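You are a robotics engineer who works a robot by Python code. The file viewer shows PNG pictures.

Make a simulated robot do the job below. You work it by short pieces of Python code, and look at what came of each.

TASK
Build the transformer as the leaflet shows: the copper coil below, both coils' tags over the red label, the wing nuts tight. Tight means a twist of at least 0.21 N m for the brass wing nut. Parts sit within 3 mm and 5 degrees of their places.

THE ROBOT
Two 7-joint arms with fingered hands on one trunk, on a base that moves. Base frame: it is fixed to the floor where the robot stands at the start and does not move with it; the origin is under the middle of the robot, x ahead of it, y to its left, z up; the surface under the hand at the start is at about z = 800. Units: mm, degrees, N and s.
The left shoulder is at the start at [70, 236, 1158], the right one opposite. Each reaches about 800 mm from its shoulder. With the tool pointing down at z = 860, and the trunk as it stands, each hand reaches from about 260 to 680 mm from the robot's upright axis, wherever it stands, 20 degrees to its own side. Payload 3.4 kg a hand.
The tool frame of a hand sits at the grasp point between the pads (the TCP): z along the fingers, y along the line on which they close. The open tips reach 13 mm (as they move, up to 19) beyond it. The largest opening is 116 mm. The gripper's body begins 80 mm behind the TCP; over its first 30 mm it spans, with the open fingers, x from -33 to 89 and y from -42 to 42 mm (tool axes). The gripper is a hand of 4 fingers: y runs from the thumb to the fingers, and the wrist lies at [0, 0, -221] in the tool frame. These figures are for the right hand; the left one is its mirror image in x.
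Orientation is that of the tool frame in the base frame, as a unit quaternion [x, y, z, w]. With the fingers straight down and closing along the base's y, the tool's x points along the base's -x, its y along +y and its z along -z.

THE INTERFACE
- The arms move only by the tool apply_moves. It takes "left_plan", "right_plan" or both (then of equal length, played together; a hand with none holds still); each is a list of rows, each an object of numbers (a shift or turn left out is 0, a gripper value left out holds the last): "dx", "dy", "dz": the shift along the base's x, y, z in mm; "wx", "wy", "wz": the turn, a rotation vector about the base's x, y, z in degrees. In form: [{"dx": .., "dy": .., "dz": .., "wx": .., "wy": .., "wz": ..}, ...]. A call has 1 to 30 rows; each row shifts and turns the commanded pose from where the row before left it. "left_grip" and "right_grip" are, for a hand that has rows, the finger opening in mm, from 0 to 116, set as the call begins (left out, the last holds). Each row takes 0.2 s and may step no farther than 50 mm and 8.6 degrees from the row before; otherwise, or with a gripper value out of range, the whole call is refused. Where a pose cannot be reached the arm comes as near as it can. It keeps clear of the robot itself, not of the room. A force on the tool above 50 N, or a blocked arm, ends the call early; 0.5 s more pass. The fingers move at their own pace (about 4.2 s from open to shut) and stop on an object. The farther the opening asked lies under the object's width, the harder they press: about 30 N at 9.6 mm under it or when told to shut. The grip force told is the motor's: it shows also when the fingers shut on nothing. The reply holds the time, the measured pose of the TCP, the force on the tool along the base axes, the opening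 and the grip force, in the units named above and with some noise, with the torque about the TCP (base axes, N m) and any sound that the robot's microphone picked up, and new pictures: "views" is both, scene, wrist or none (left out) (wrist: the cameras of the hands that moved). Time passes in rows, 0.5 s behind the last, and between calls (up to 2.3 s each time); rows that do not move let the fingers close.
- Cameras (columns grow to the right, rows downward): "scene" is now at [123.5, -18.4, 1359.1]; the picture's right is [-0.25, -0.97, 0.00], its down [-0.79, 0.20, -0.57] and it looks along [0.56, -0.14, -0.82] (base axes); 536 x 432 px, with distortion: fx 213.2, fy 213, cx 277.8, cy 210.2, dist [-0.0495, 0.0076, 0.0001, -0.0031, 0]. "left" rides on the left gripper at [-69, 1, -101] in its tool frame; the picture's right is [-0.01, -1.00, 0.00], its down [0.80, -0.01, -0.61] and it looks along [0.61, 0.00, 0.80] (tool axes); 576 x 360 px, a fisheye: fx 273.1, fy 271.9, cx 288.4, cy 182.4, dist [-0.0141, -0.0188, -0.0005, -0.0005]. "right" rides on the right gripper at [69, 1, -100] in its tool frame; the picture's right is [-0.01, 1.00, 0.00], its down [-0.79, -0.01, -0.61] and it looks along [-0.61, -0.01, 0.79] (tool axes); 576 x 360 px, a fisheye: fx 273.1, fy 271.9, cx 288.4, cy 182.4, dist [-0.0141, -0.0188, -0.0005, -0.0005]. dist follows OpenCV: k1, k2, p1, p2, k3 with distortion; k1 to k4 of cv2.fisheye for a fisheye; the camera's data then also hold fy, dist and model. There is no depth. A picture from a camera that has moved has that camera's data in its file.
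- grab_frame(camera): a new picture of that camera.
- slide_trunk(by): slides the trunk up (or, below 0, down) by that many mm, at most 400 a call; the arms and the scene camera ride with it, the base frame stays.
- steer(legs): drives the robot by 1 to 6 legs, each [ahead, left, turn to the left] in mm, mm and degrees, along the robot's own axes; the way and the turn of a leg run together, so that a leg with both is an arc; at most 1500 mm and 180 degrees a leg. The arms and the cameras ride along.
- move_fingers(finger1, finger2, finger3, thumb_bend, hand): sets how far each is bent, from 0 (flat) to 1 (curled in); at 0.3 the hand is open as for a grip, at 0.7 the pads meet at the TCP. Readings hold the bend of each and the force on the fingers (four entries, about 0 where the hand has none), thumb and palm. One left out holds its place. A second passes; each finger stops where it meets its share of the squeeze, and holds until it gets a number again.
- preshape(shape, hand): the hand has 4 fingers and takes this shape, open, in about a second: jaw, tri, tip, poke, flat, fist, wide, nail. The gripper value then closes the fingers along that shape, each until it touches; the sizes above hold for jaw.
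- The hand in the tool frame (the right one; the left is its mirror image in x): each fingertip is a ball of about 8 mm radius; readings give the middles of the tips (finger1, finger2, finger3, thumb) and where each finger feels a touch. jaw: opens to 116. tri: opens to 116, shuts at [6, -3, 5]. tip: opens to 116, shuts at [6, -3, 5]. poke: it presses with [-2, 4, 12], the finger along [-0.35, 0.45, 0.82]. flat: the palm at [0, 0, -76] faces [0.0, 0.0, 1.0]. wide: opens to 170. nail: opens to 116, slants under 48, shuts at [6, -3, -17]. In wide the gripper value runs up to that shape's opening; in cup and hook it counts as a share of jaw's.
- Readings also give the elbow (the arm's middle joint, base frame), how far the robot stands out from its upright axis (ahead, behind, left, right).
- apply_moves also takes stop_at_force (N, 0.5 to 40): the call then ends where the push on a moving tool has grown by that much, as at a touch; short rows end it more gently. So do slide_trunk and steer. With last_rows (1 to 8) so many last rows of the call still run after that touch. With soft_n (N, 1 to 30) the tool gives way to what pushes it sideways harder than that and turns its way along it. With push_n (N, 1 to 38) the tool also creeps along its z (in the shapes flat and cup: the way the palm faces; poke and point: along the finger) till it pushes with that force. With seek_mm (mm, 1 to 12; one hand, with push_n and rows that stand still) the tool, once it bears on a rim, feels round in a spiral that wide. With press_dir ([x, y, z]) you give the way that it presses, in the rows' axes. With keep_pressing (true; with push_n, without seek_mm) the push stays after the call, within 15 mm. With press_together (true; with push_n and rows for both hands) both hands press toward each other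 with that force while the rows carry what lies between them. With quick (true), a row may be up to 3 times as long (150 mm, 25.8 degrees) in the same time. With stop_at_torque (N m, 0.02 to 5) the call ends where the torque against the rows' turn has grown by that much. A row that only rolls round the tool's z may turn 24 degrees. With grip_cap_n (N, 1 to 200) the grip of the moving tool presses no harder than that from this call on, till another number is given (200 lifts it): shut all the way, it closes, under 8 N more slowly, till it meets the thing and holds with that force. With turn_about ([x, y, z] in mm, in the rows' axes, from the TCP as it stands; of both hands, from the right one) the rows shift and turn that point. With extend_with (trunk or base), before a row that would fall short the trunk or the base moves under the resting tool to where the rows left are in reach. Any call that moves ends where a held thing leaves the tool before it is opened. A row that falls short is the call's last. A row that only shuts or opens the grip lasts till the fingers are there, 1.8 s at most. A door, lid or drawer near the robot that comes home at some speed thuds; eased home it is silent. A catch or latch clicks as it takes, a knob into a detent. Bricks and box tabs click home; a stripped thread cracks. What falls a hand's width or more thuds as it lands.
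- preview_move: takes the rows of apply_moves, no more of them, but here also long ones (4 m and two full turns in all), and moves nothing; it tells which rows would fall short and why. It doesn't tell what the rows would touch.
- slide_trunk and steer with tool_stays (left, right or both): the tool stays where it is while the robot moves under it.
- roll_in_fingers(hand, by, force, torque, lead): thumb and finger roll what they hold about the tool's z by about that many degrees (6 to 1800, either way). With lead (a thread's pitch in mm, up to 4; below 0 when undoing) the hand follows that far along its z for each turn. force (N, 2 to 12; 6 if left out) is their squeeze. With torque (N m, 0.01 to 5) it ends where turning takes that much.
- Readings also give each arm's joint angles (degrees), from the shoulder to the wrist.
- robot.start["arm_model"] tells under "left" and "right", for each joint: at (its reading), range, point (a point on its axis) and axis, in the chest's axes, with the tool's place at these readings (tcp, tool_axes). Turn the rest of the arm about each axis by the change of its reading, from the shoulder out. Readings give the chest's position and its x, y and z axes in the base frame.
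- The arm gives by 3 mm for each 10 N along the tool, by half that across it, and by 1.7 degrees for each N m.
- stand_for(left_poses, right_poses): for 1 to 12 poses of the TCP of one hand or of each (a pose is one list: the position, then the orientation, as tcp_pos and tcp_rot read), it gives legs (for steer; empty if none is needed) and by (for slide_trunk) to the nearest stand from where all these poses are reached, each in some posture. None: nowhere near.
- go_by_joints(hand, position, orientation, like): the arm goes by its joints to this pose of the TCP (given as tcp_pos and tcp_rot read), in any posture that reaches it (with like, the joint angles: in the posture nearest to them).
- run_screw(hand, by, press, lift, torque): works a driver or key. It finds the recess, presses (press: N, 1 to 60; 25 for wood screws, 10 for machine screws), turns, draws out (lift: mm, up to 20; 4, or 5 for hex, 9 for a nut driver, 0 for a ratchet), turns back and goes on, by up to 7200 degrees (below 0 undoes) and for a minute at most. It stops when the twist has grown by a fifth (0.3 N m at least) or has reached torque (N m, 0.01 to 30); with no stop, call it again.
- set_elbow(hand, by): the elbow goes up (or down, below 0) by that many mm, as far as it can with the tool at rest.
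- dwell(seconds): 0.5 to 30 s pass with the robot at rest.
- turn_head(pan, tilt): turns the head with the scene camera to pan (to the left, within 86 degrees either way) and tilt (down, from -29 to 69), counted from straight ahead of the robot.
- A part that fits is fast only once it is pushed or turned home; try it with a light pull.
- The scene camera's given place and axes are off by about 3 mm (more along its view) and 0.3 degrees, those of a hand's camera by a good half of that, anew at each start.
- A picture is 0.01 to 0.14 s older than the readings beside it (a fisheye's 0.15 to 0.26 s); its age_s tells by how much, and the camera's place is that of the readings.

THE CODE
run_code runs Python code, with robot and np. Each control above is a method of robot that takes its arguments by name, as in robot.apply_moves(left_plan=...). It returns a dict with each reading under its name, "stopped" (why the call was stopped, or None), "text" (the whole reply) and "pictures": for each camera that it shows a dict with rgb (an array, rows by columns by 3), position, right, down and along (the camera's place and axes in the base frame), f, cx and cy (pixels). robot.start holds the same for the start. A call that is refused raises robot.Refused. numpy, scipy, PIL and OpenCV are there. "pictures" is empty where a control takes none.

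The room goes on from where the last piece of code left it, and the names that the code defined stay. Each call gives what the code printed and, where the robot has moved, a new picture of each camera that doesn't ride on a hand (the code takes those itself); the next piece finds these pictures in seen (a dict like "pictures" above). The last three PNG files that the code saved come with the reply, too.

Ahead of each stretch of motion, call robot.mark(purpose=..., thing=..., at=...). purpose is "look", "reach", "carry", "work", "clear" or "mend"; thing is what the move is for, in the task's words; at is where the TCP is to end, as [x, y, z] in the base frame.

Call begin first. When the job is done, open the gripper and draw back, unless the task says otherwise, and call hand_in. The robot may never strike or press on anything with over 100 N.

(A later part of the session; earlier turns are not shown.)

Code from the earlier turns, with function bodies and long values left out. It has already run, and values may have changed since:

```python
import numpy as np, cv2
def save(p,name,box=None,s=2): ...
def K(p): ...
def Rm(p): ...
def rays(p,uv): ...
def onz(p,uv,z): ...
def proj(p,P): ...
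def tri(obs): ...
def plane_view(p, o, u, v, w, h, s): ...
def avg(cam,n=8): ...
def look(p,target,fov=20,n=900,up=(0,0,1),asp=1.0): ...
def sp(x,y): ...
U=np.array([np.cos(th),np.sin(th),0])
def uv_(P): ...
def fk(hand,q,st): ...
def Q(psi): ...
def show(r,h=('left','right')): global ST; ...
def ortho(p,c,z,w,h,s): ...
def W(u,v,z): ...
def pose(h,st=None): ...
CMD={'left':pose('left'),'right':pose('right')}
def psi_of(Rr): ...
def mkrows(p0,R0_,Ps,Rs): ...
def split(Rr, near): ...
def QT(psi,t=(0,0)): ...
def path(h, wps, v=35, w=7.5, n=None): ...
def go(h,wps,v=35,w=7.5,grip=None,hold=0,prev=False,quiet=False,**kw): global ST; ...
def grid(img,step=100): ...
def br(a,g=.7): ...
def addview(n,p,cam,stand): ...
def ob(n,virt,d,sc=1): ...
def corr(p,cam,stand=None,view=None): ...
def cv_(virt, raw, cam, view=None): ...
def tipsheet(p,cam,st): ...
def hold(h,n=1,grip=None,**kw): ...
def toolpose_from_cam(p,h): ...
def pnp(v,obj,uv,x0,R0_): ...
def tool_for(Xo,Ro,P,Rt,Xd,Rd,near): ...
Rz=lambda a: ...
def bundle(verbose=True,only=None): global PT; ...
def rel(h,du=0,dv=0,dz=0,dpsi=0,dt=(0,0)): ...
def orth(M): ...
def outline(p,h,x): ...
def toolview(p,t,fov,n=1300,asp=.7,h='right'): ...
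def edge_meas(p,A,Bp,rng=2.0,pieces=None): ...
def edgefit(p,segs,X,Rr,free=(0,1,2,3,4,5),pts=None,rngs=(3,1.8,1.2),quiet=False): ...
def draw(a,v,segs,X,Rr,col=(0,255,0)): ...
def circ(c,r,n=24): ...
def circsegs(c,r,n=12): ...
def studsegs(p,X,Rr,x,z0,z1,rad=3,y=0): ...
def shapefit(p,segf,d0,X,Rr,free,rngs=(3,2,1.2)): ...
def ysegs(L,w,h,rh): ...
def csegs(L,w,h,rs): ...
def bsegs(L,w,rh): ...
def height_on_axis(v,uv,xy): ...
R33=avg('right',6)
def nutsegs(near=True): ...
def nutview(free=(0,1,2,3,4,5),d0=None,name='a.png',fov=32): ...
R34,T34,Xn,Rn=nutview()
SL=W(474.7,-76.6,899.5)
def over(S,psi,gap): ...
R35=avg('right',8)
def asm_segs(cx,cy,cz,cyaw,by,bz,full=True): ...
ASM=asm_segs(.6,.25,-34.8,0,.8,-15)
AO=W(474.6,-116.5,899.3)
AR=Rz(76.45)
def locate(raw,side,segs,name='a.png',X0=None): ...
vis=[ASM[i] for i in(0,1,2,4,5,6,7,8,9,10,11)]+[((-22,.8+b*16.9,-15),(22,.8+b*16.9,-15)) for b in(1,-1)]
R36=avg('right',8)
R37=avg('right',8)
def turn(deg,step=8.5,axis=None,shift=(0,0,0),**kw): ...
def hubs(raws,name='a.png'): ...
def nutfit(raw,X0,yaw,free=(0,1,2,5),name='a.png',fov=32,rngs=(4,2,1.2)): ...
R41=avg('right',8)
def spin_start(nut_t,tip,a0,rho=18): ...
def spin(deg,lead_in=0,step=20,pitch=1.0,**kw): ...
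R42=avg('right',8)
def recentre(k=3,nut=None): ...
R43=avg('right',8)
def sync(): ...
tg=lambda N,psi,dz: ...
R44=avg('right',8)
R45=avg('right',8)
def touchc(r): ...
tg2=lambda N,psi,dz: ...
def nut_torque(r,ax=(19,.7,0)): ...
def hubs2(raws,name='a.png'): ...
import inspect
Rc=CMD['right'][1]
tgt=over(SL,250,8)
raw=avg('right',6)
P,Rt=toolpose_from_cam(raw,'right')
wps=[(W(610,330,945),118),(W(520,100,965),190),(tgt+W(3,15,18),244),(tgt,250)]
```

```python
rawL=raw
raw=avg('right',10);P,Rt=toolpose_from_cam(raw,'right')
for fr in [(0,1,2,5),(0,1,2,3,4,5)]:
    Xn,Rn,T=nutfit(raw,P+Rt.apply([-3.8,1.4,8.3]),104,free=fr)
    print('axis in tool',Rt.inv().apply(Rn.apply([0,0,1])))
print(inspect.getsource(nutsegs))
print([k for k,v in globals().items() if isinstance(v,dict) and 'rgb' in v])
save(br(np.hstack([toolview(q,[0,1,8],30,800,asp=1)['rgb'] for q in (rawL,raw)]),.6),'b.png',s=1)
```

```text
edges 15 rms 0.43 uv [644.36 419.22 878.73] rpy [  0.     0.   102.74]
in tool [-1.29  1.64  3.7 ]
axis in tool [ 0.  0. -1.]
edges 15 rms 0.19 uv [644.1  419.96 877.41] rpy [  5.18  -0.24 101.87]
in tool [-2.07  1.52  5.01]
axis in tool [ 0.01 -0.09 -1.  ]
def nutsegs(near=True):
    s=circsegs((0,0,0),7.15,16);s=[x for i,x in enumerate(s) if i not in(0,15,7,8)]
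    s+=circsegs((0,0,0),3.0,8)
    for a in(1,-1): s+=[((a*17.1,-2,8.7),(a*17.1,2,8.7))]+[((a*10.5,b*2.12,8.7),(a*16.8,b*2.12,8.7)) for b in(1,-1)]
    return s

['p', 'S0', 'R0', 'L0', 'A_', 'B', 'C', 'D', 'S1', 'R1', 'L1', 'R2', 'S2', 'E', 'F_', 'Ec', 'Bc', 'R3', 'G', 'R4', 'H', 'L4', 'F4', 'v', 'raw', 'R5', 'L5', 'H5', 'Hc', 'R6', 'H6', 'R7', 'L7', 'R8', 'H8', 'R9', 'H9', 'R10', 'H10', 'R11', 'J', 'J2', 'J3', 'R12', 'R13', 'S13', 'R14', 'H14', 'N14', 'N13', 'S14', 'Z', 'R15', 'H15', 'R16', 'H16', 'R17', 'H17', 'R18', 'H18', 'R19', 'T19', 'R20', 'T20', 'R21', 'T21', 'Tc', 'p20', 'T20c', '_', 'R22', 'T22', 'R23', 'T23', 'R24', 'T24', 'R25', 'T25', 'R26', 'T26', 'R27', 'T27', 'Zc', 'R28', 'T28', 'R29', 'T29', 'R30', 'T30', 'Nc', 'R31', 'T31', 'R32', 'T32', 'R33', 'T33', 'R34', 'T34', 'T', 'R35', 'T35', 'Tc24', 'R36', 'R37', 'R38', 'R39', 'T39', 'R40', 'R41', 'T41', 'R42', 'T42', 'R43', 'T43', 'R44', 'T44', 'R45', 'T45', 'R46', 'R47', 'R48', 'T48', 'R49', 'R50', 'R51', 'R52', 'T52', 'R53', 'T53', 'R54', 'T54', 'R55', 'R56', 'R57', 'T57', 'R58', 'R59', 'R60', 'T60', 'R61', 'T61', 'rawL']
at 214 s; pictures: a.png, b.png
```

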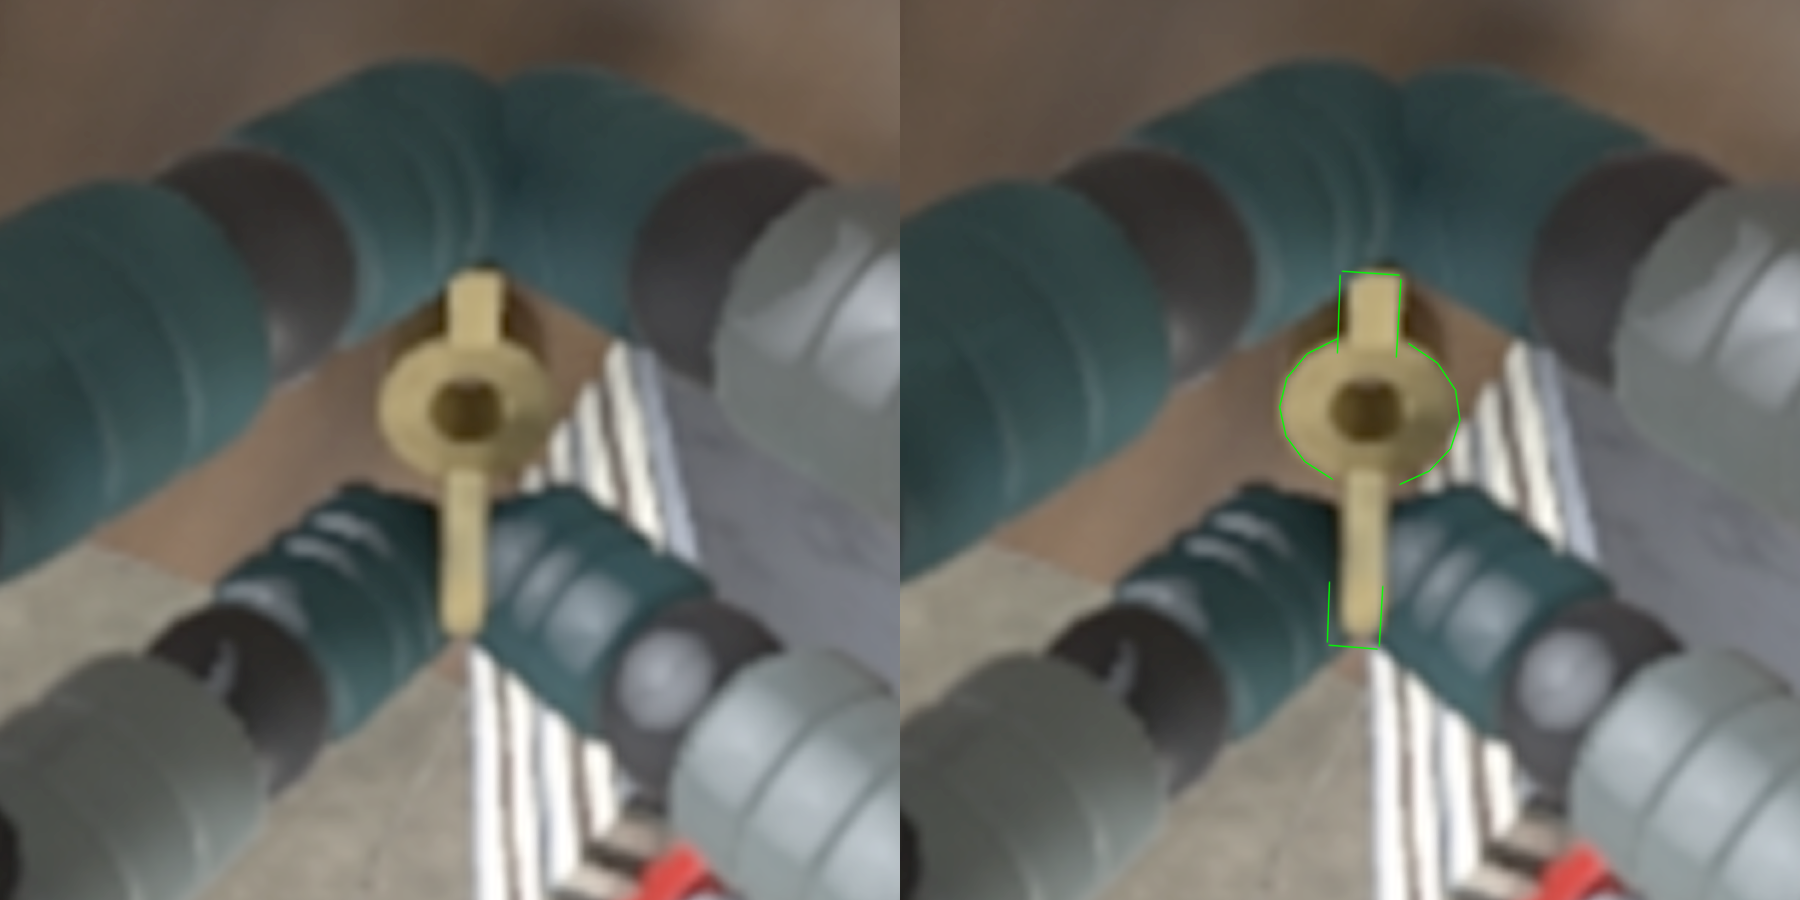

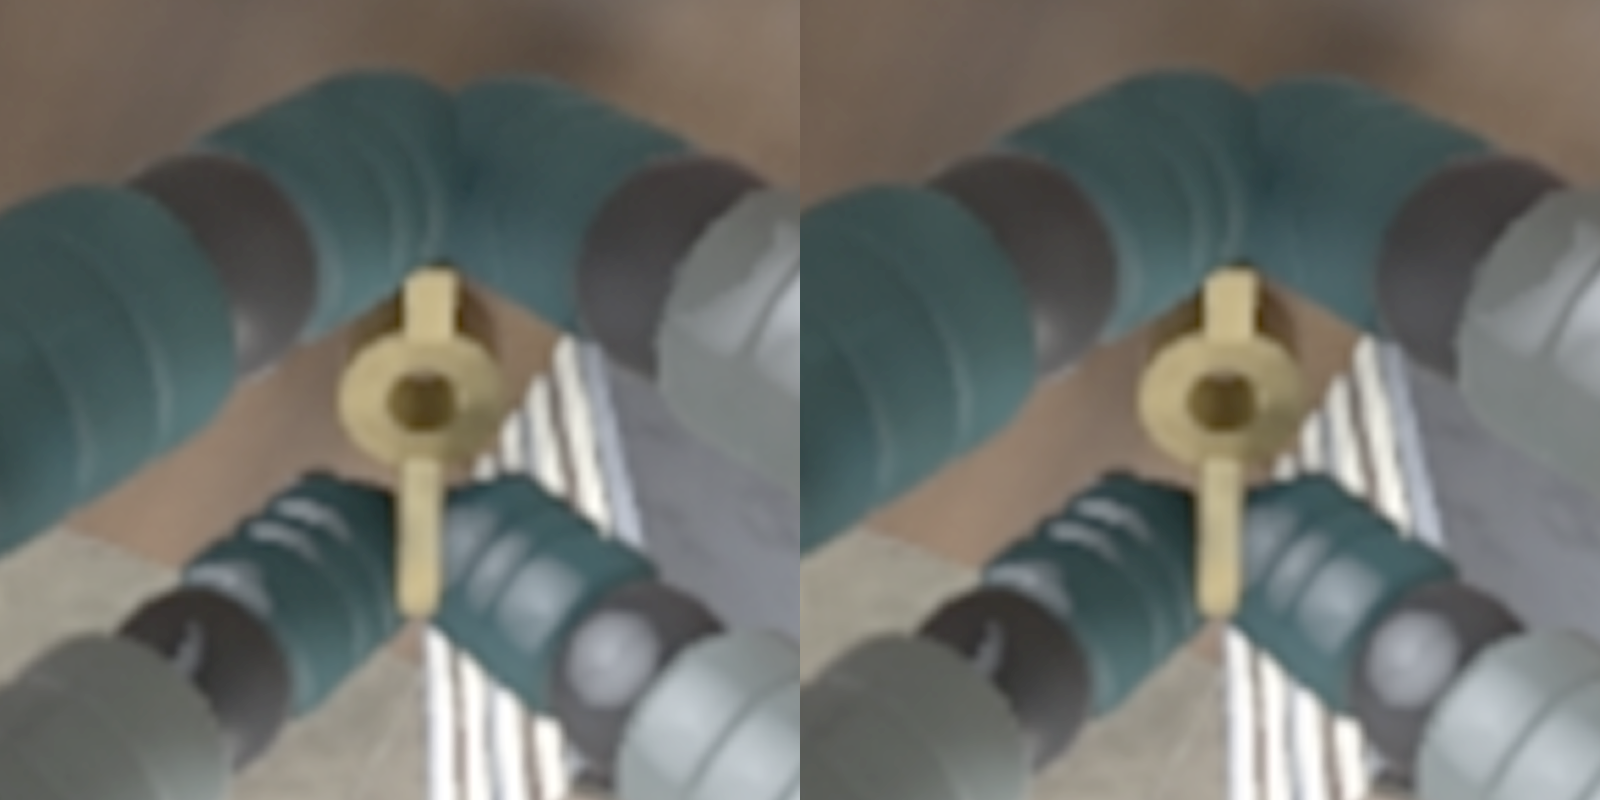

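```python
R62=raw
ims=[toolview(q,[-1,1,8],22,600,asp=1.2)['rgb'] for q in (R41,R42,R43,R44,R45,R62)]
save(br(np.vstack([np.hstack(ims[:3]),np.hstack(ims[3:])]),.6),'b.png',s=1)
```

```text
at 214 s; pictures: b.png
```

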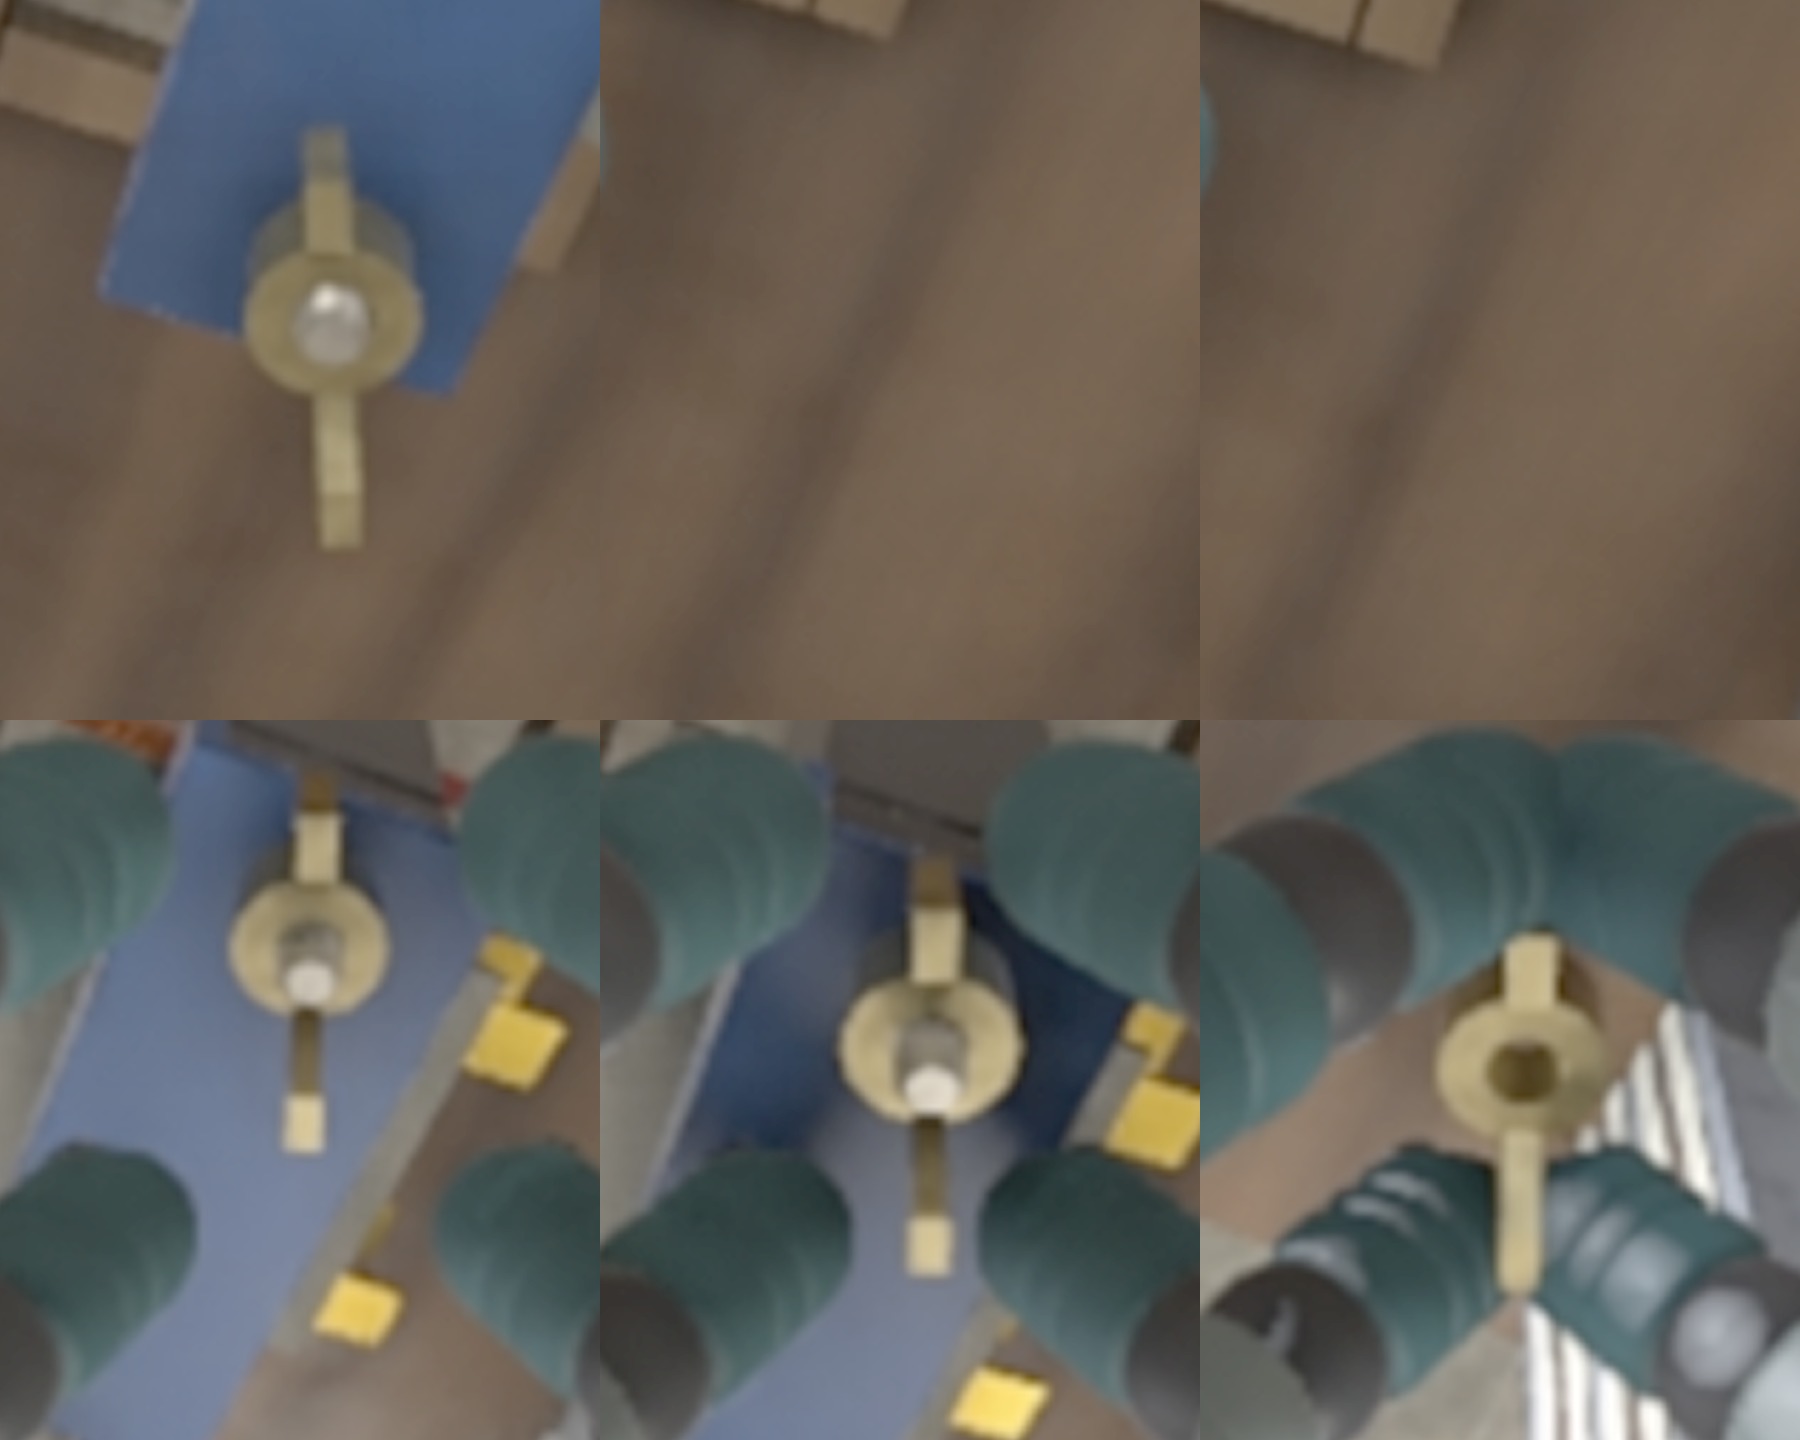

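```python
ims=[toolview(q,[-1,1,8],22,600,asp=1.2)['rgb'] for q in (R33,R34,R35,R36,R37,R62)]
save(br(np.vstack([np.hstack(ims[:3]),np.hstack(ims[3:])]),.6),'b.png',s=1)
print(len(ASM),len(vis));print(vis)
```

```text
14 13
[(array([-13.4 ,  29.25, -34.8 ]), array([ 14.6 ,  29.25, -34.8 ])), (array([-27.4 , -28.75, -34.8 ]), array([ 28.6 , -28.75, -34.8 ])), (array([ 32.4 ,  23.25, -34.8 ]), array([ 32.4 ,  28.25, -34.8 ])), (array([-31.2 ,  23.25, -34.8 ]), array([-31.2 ,  28.25, -34.8 ])), (array([-31.2 , -22.75, -34.8 ]), array([-31.2 , -27.75, -34.8 ])), (array([ 18.3 ,  31.25, -37.1 ]), array([ 18.3 ,  38.25, -37.1 ])), (array([ 28.3 ,  31.25, -37.1 ]), array([ 28.3 ,  38.25, -37.1 ])), (array([-17.1 ,  31.25, -37.1 ]), array([-17.1 ,  38.25, -37.1 ])), (array([-27.1 ,  31.25, -37.1 ]), array([-27.1 ,  38.25, -37.1 ])), (array([ 19.6 ,  39.25, -37.1 ]), array([ 27.1 ,  39.25, -37.1 ])), (array([-18.4 ,  39.25, -37.1 ]), array([-25.9 ,  39.25, -37.1 ])), ((-22, 17.7, -15), (22, 17.7, -15)), ((-22, -16.099999999999998, -15), (22, -16.099999999999998, -15))]
at 214 s; pictures: b.png
```

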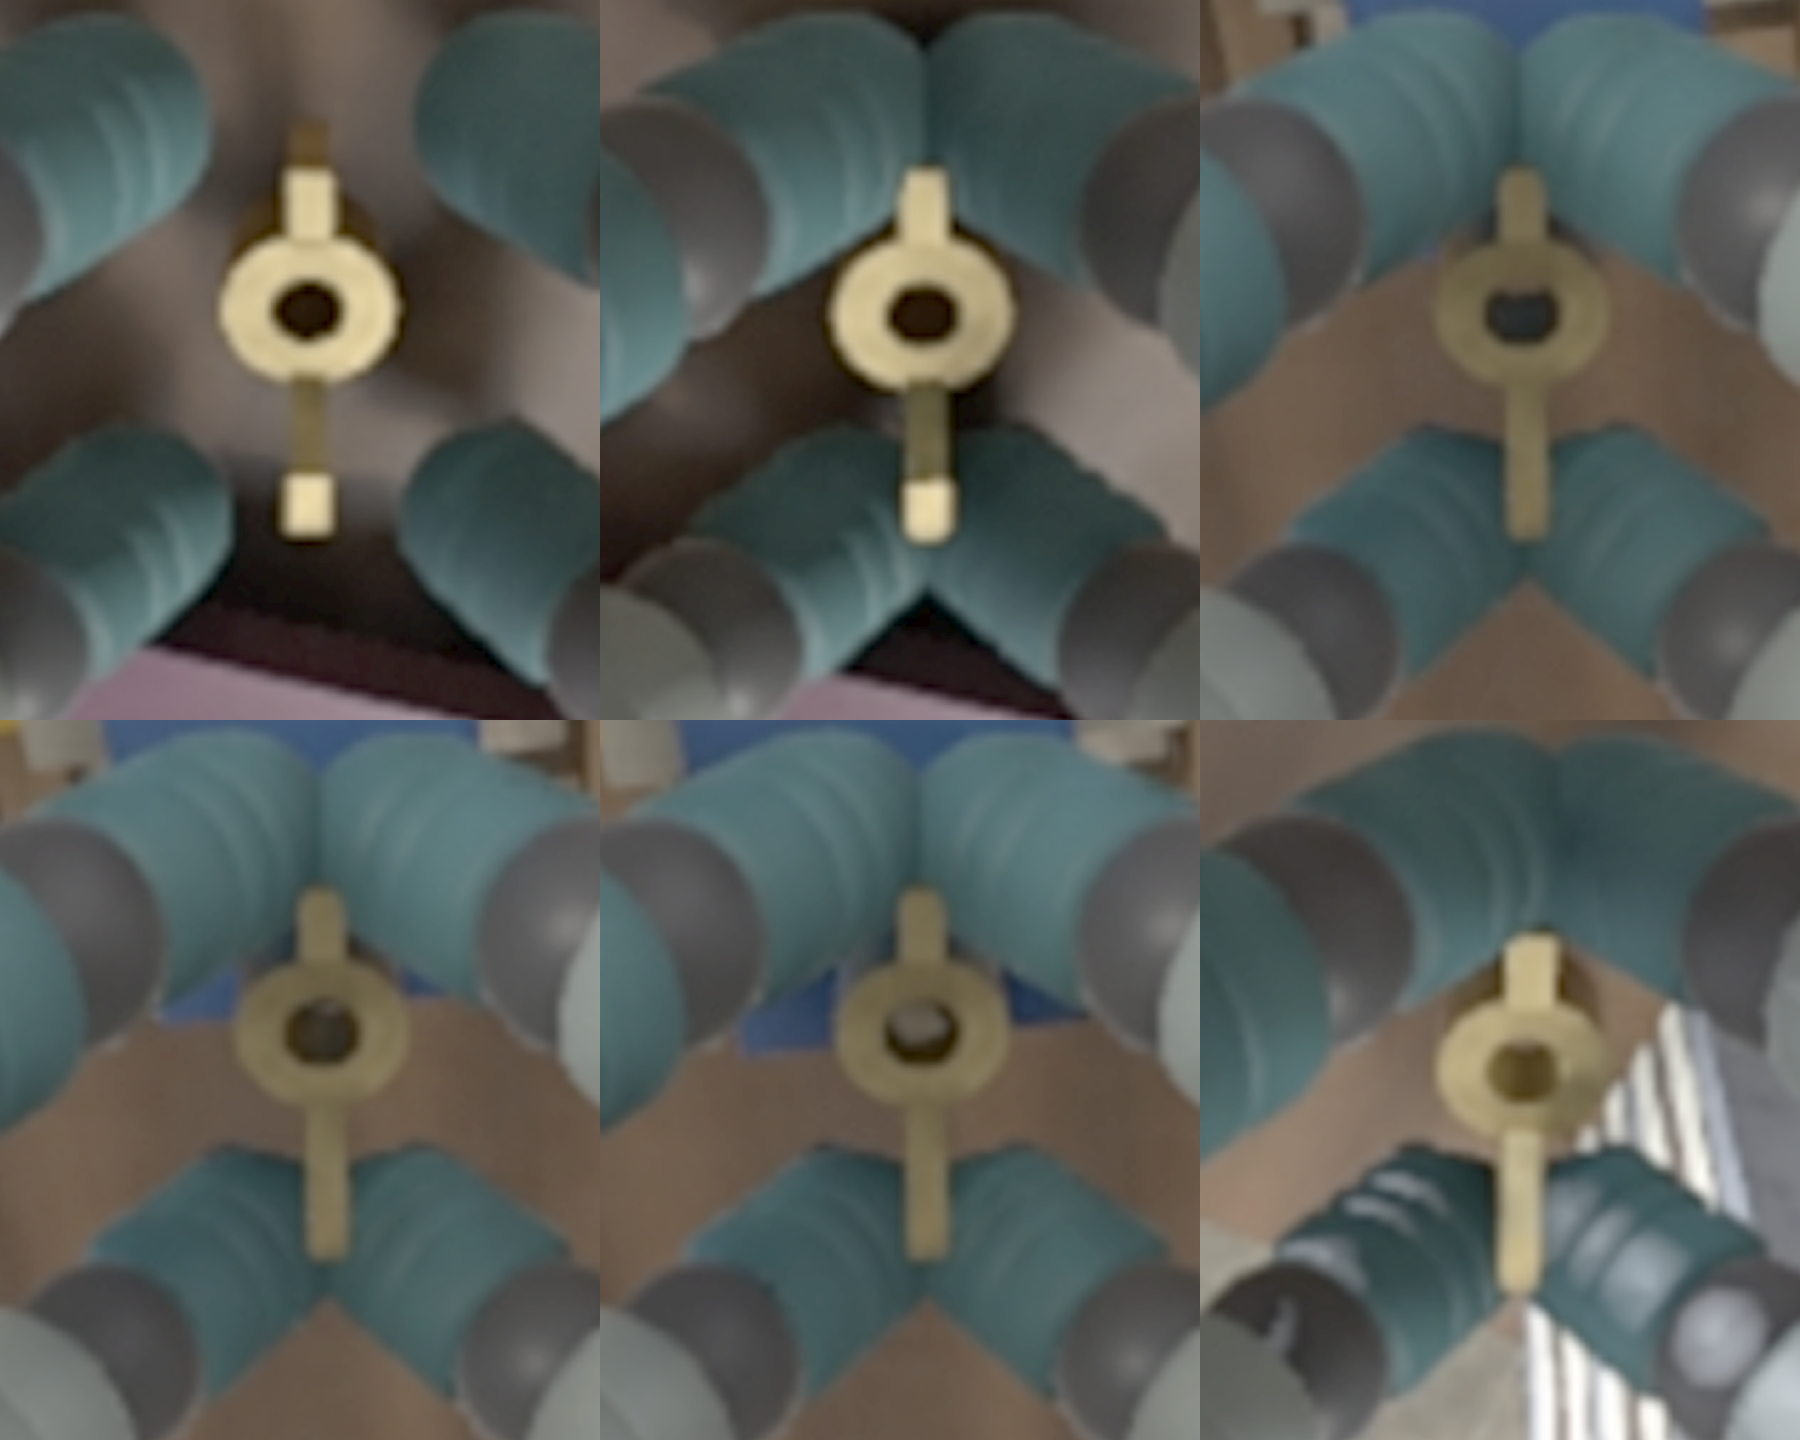

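```python
dn=np.array([-3.75,1.45,8.2]);sync()
tgt=over(SL,250,8)
wps=[(W(610,330,945),118),(W(520,100,965),190),(tgt+W(3,15,18),244),(tgt,250)]
r=go('right',wps,hold=1)
R63=raw=avg('right',8)
S,nb=locate(raw,1,vis)
save(br(raw['rgb']),'b.png',s=2)
```

```text
t 219.8 stopped None base [174.3, 305.5, -4.4] chest [176.2, 303.9, 1161.4]
right [442.3, -183.5, 922.8] psi -109.8 z [-0.  0. -1.] F [0.2, 0.0, 0.5] T [0.03, 0.02, -0.01] w 0.0 g 13.8
   q [63.7, 112.1, -73.0, 122.5, -85.9, 78.4, -152.7] elbow uv [ 185. -154. 1204.] ff [0.0, 11.4, 11.1, 0.0, 0.1, 0.0] tips [[18.8, 7.2, 3.9], [-19.2, 7.5, 4.4], [-19.8, -6.4, 4.1], [18.9, -1.7, 2.8]] bend [0.71, 0.71, 0.71, 0.71]
  + right_touch : [None, [-18.2, 1.8, 4.3], [-19.2, -0.6, 3.6], None]
  + right joints allow a turn about the tool's z of : [320.0, -20.0]
edges 11 rms 0.52 uv [ 474.37 -113.2   900.43] rpy [ 0.    0.   72.61]
stud [[476.81 -73.17 900.43]] nut bottom [[474.51 -76.72 906.22]] to go [[ 2.3   3.55 -5.79]] z axis [-0.23  0.06]
at 220 s; pictures: scene, a.png, b.png
```

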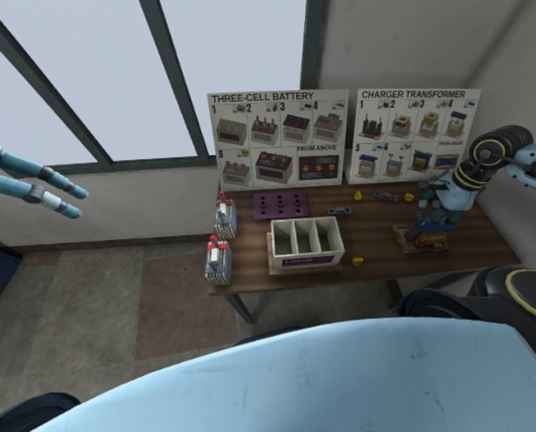

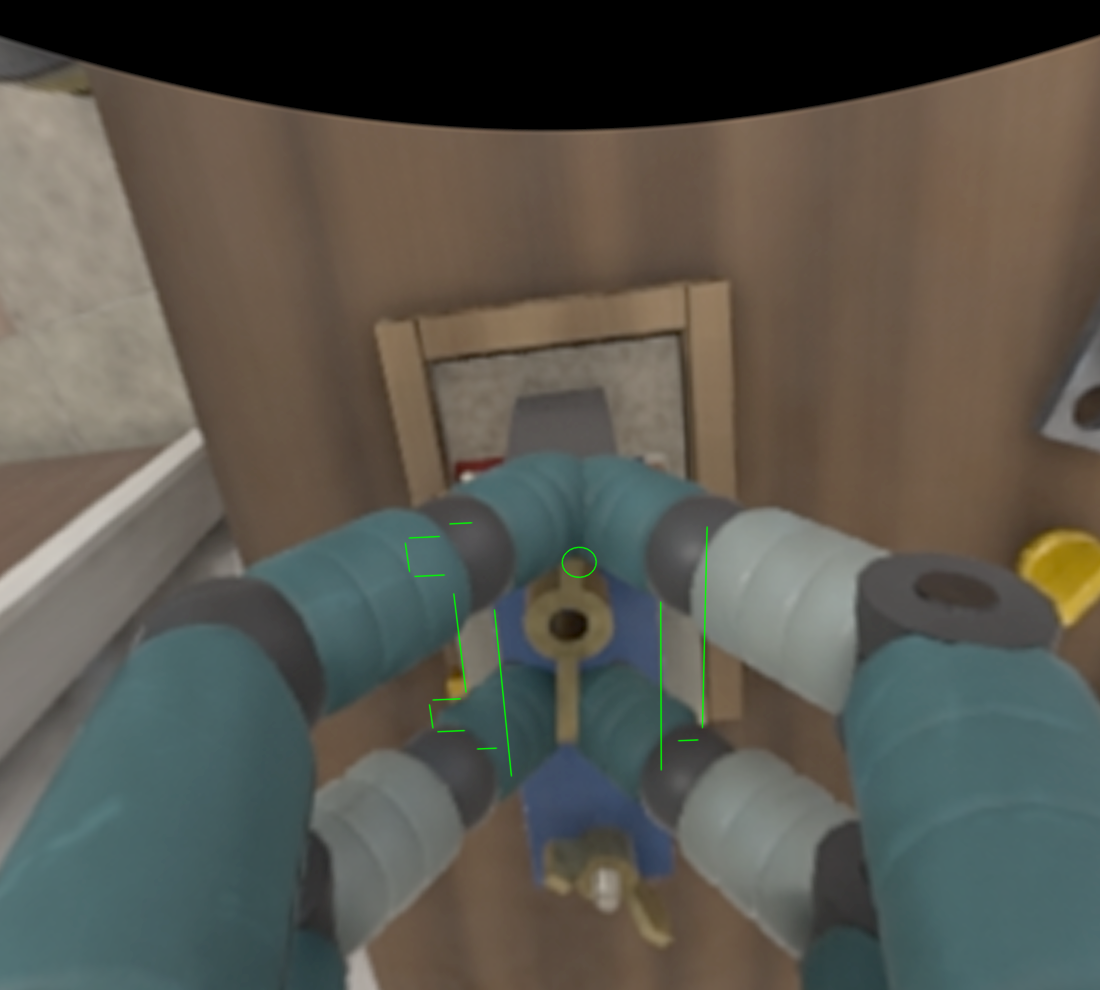

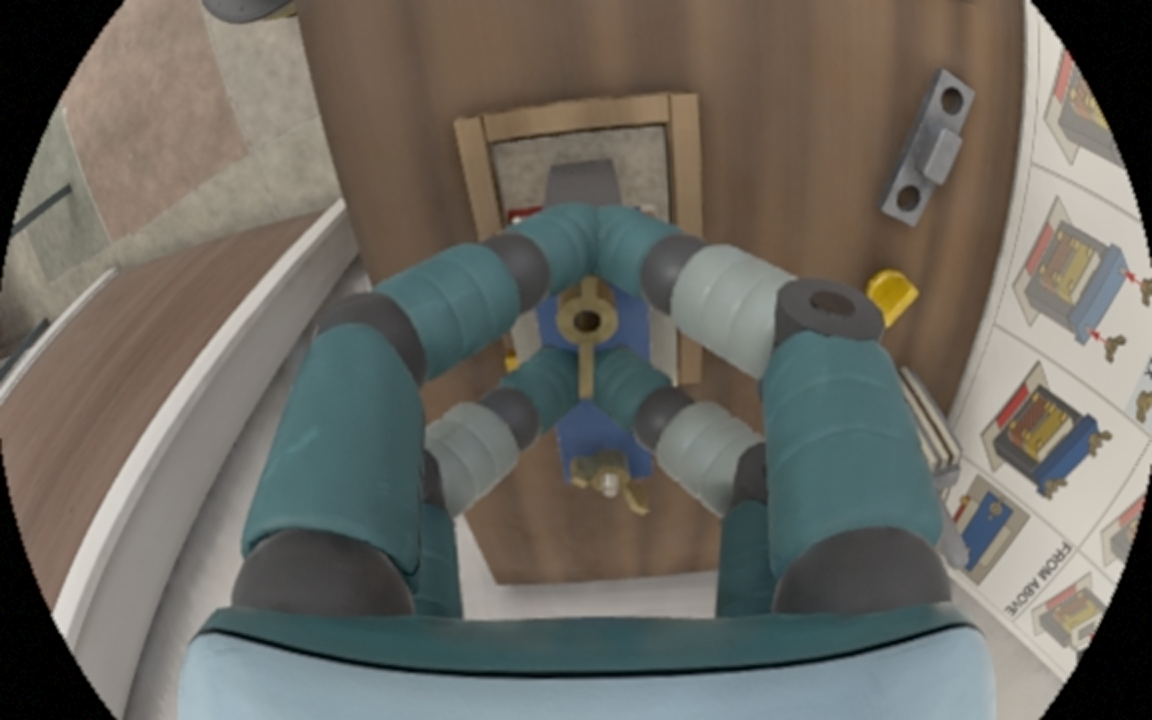

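```python
names=[k for k in list(globals()) if k[0]=='R' and k[1:].isdigit() and isinstance(globals()[k],dict) and 'rgb' in globals()[k]]
ims=[]
import cv2
for k in names:
    q=globals()[k];c=uv_(q['position'])[0]
    if np.linalg.norm(c[:2]-[475,-115])<170:
        a=np.ascontiguousarray(br(look(q,W(475,-90,850),70,300,up=W(0,1,0))['rgb']))
        cv2.putText(a,k,(5,20),0,.7,(0,255,0),2);ims.append(a);print(k,c.round(),end='; ')
while len(ims)%7: ims.append(ims[0]*0)
save(np.vstack([np.hstack(ims[i:i+7]) for i in range(0,len(ims),7)]),'a.png',s=1)
print(AO,uv_(AO),AR.as_rotvec(degrees=True))
```

```text
R0 [ 456. -239. 1225.]; R1 [ 495. -147. 1226.]; R5 [ 459.  -45. 1031.]; R6 [461. -50. 986.]; R7 [460. -51. 935.]; R10 [ 470. -186. 1023.]; R11 [ 468. -185.  955.]; R12 [ 515. -142. 1085.]; R20 [ 476.  -27. 1021.]; R21 [ 566. -117. 1018.]; R22 [ 563. -119. 1007.]; R23 [ 563. -118.  980.]; R24 [ 563. -117. 1019.]; R25 [459. -17. 951.]; R26 [458. -22. 916.]; R27 [ 476. -186. 1010.]; R28 [ 477. -186. 1000.]; R29 [ 474. -187.  999.]; R30 [ 473. -187.  988.]; R31 [ 474. -186. 1020.]; R35 [ 479.  -88. 1024.]; R36 [ 483.  -88. 1018.]; R37 [ 484.  -89. 1010.]; R38 [ 482.  -89. 1006.]; R39 [ 476. -225. 1003.]; R40 [ 453.  -92. 1004.]; R41 [ 452.  -94. 1002.]; R42 [ 499. -116. 1001.]; R43 [ 507. -110. 1000.]; R44 [ 505. -221. 1019.]; R45 [ 503. -220. 1000.]; R46 [ 499. -218. 1000.]; R47 [ 416. -187. 1000.]; R48 [ 416. -187. 1002.]; R49 [ 415. -190. 1000.]; R50 [ 410. -136. 1001.]; R51 [ 433. -102. 1002.]; R52 [ 422. -112. 1002.]; R53 [ 497. -201. 1020.]; R54 [ 495. -203. 1001.]; R55 [ 494. -203. 1002.]; R56 [ 477. -208. 1005.]; R57 [ 495. -205. 1003.]; R58 [ 466. -207. 1004.]; R59 [ 458. -204. 1003.]; R63 [ 482.   -5. 1022.]; def edgefit(p,segs,X,Rr,free=(0,1,2,3,4,5),pts=None,rngs=(3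,1.8,1.2),quiet=False):
    X=np.array(X,float);free=list(free)
    for rng in rngs:
        O=[];UV=[];N=[]
        for a,b in segs:
            a=np.array(a,float);b=np.array(b,float)
            for t,uv,n,g in edge_meas(p,X+Rr.apply(a),X+Rr.apply(b),rng): O.append(a+t*(b-a));UV.append(uv);N.append(n)
        for o,uv,w in (pts or []):
            for n in([w,0],[0,w]): O.append(o);UV.append(uv);N.append(n)
[ 432.72 -227.1   899.3 ] [[ 474.6 -116.5  899.3]] [ 0.    0.   76.45]
at 220 s; pictures: none, as the robot has not moved
```

```python
ims=[]
for k in ['R5','R6','R12','R20','R21','R24','R25','R26','R31','R35','R53','R63']:
    q=globals()[k]
    a=np.ascontiguousarray(br(look(q,W(475,-90,850),70,420,up=W(0,1,0))['rgb']))
    cv2.putText(a,k,(5,20),0,.7,(0,255,0),2);ims.append(a)
save(np.vstack([np.hstack(ims[i:i+4]) for i in range(0,len(ims),4)]),'a.png',s=1)
```

```text
at 220 s; pictures: a.png
```

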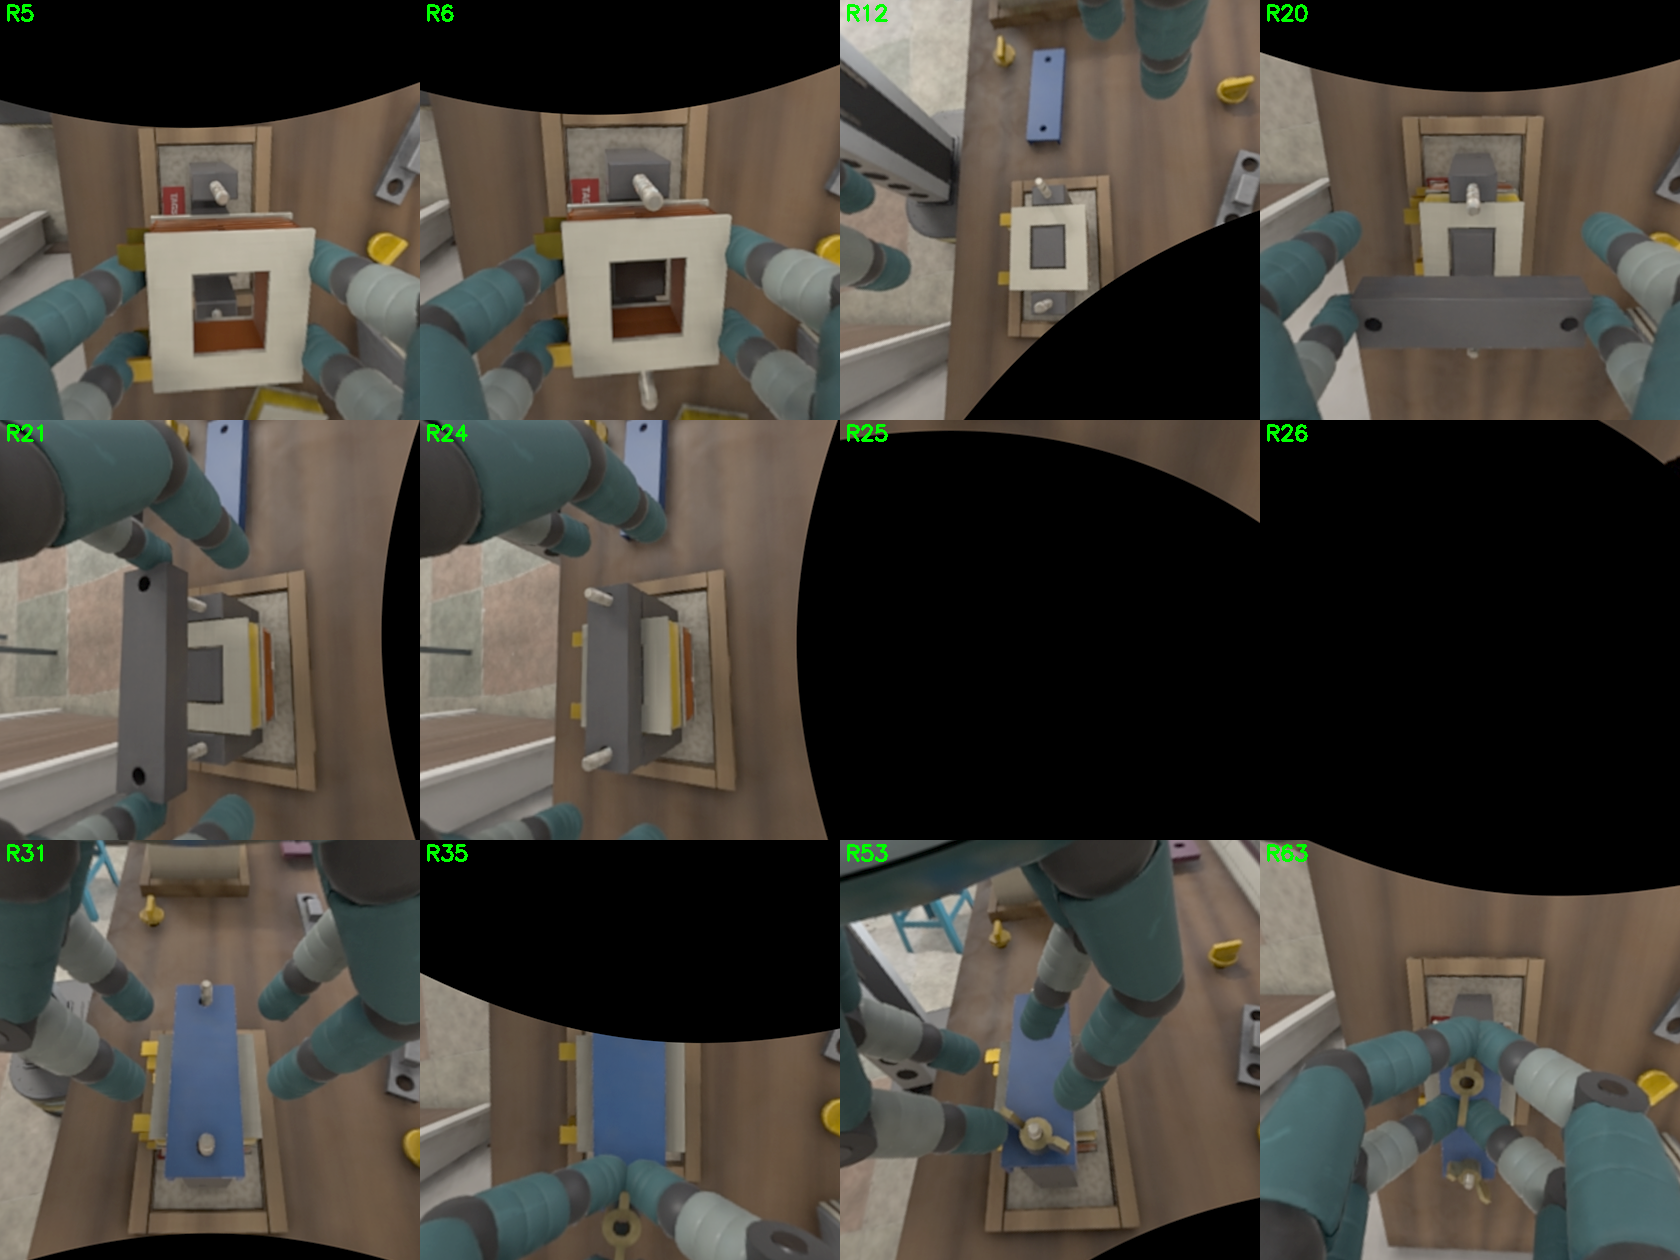

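```python
V={}
rows=[]
for k in ['R20','R63']:
    q=globals()[k];row=[]
    for nm,t,fov in [('base',W(474.7,-66,806),26),('L',W(474.7,-76.5,899.5),20),('R',W(474.7,-156.6,899.5),14)]:
        T=look(q,t,fov,600,up=W(0,1,0));V[k,nm]=cv_(T,q,'right');row.append(br(T['rgb']))
    rows.append(np.hstack(row))
save(np.vstack(rows),'a.png',s=1)
```

```text
Traceback (most recent call last):
  File "code110", line 5, in <module>
    for nm,t,fov in [('base',W(474.7,-66,806),26),('L',W(474.7,-76.5,899.5),20),('R',W(474.7,-156.6,899.5),14)]:
                             ~^^^^^^^^^^^^^^^
  File "code7", line 5, in W
    def W(u,v,z): return u*U+v*V+np.array([0,0,z])
                             ~^~
TypeError: unsupported operand type(s) for *: 'int' and 'dict'
at 220 s; pictures: none, as the robot has not moved
```

```python
V=np.cross([0,0,1.],U);print(W(474.7,-76.6,899.5),SL)
VW={}
rows=[]
for k in ['R20','R63']:
    q=globals()[k];row=[]
    for nm,t,fov in [('base',W(474.7,-66,806),26),('L',W(474.7,-76.5,899.5),20),('R',W(474.7,-156.6,899.5),14)]:
        T=look(q,t,fov,600,up=W(0,1,0));VW[k,nm]=cv_(T,q,'right');row.append(br(T['rgb']))
    rows.append(np.hstack(row))
save(np.vstack(rows),'a.png',s=1)
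```

```text
[ 442.4  -188.39  899.5 ] [ 442.4  -188.39  899.5 ]
at 220 s; pictures: a.png
```

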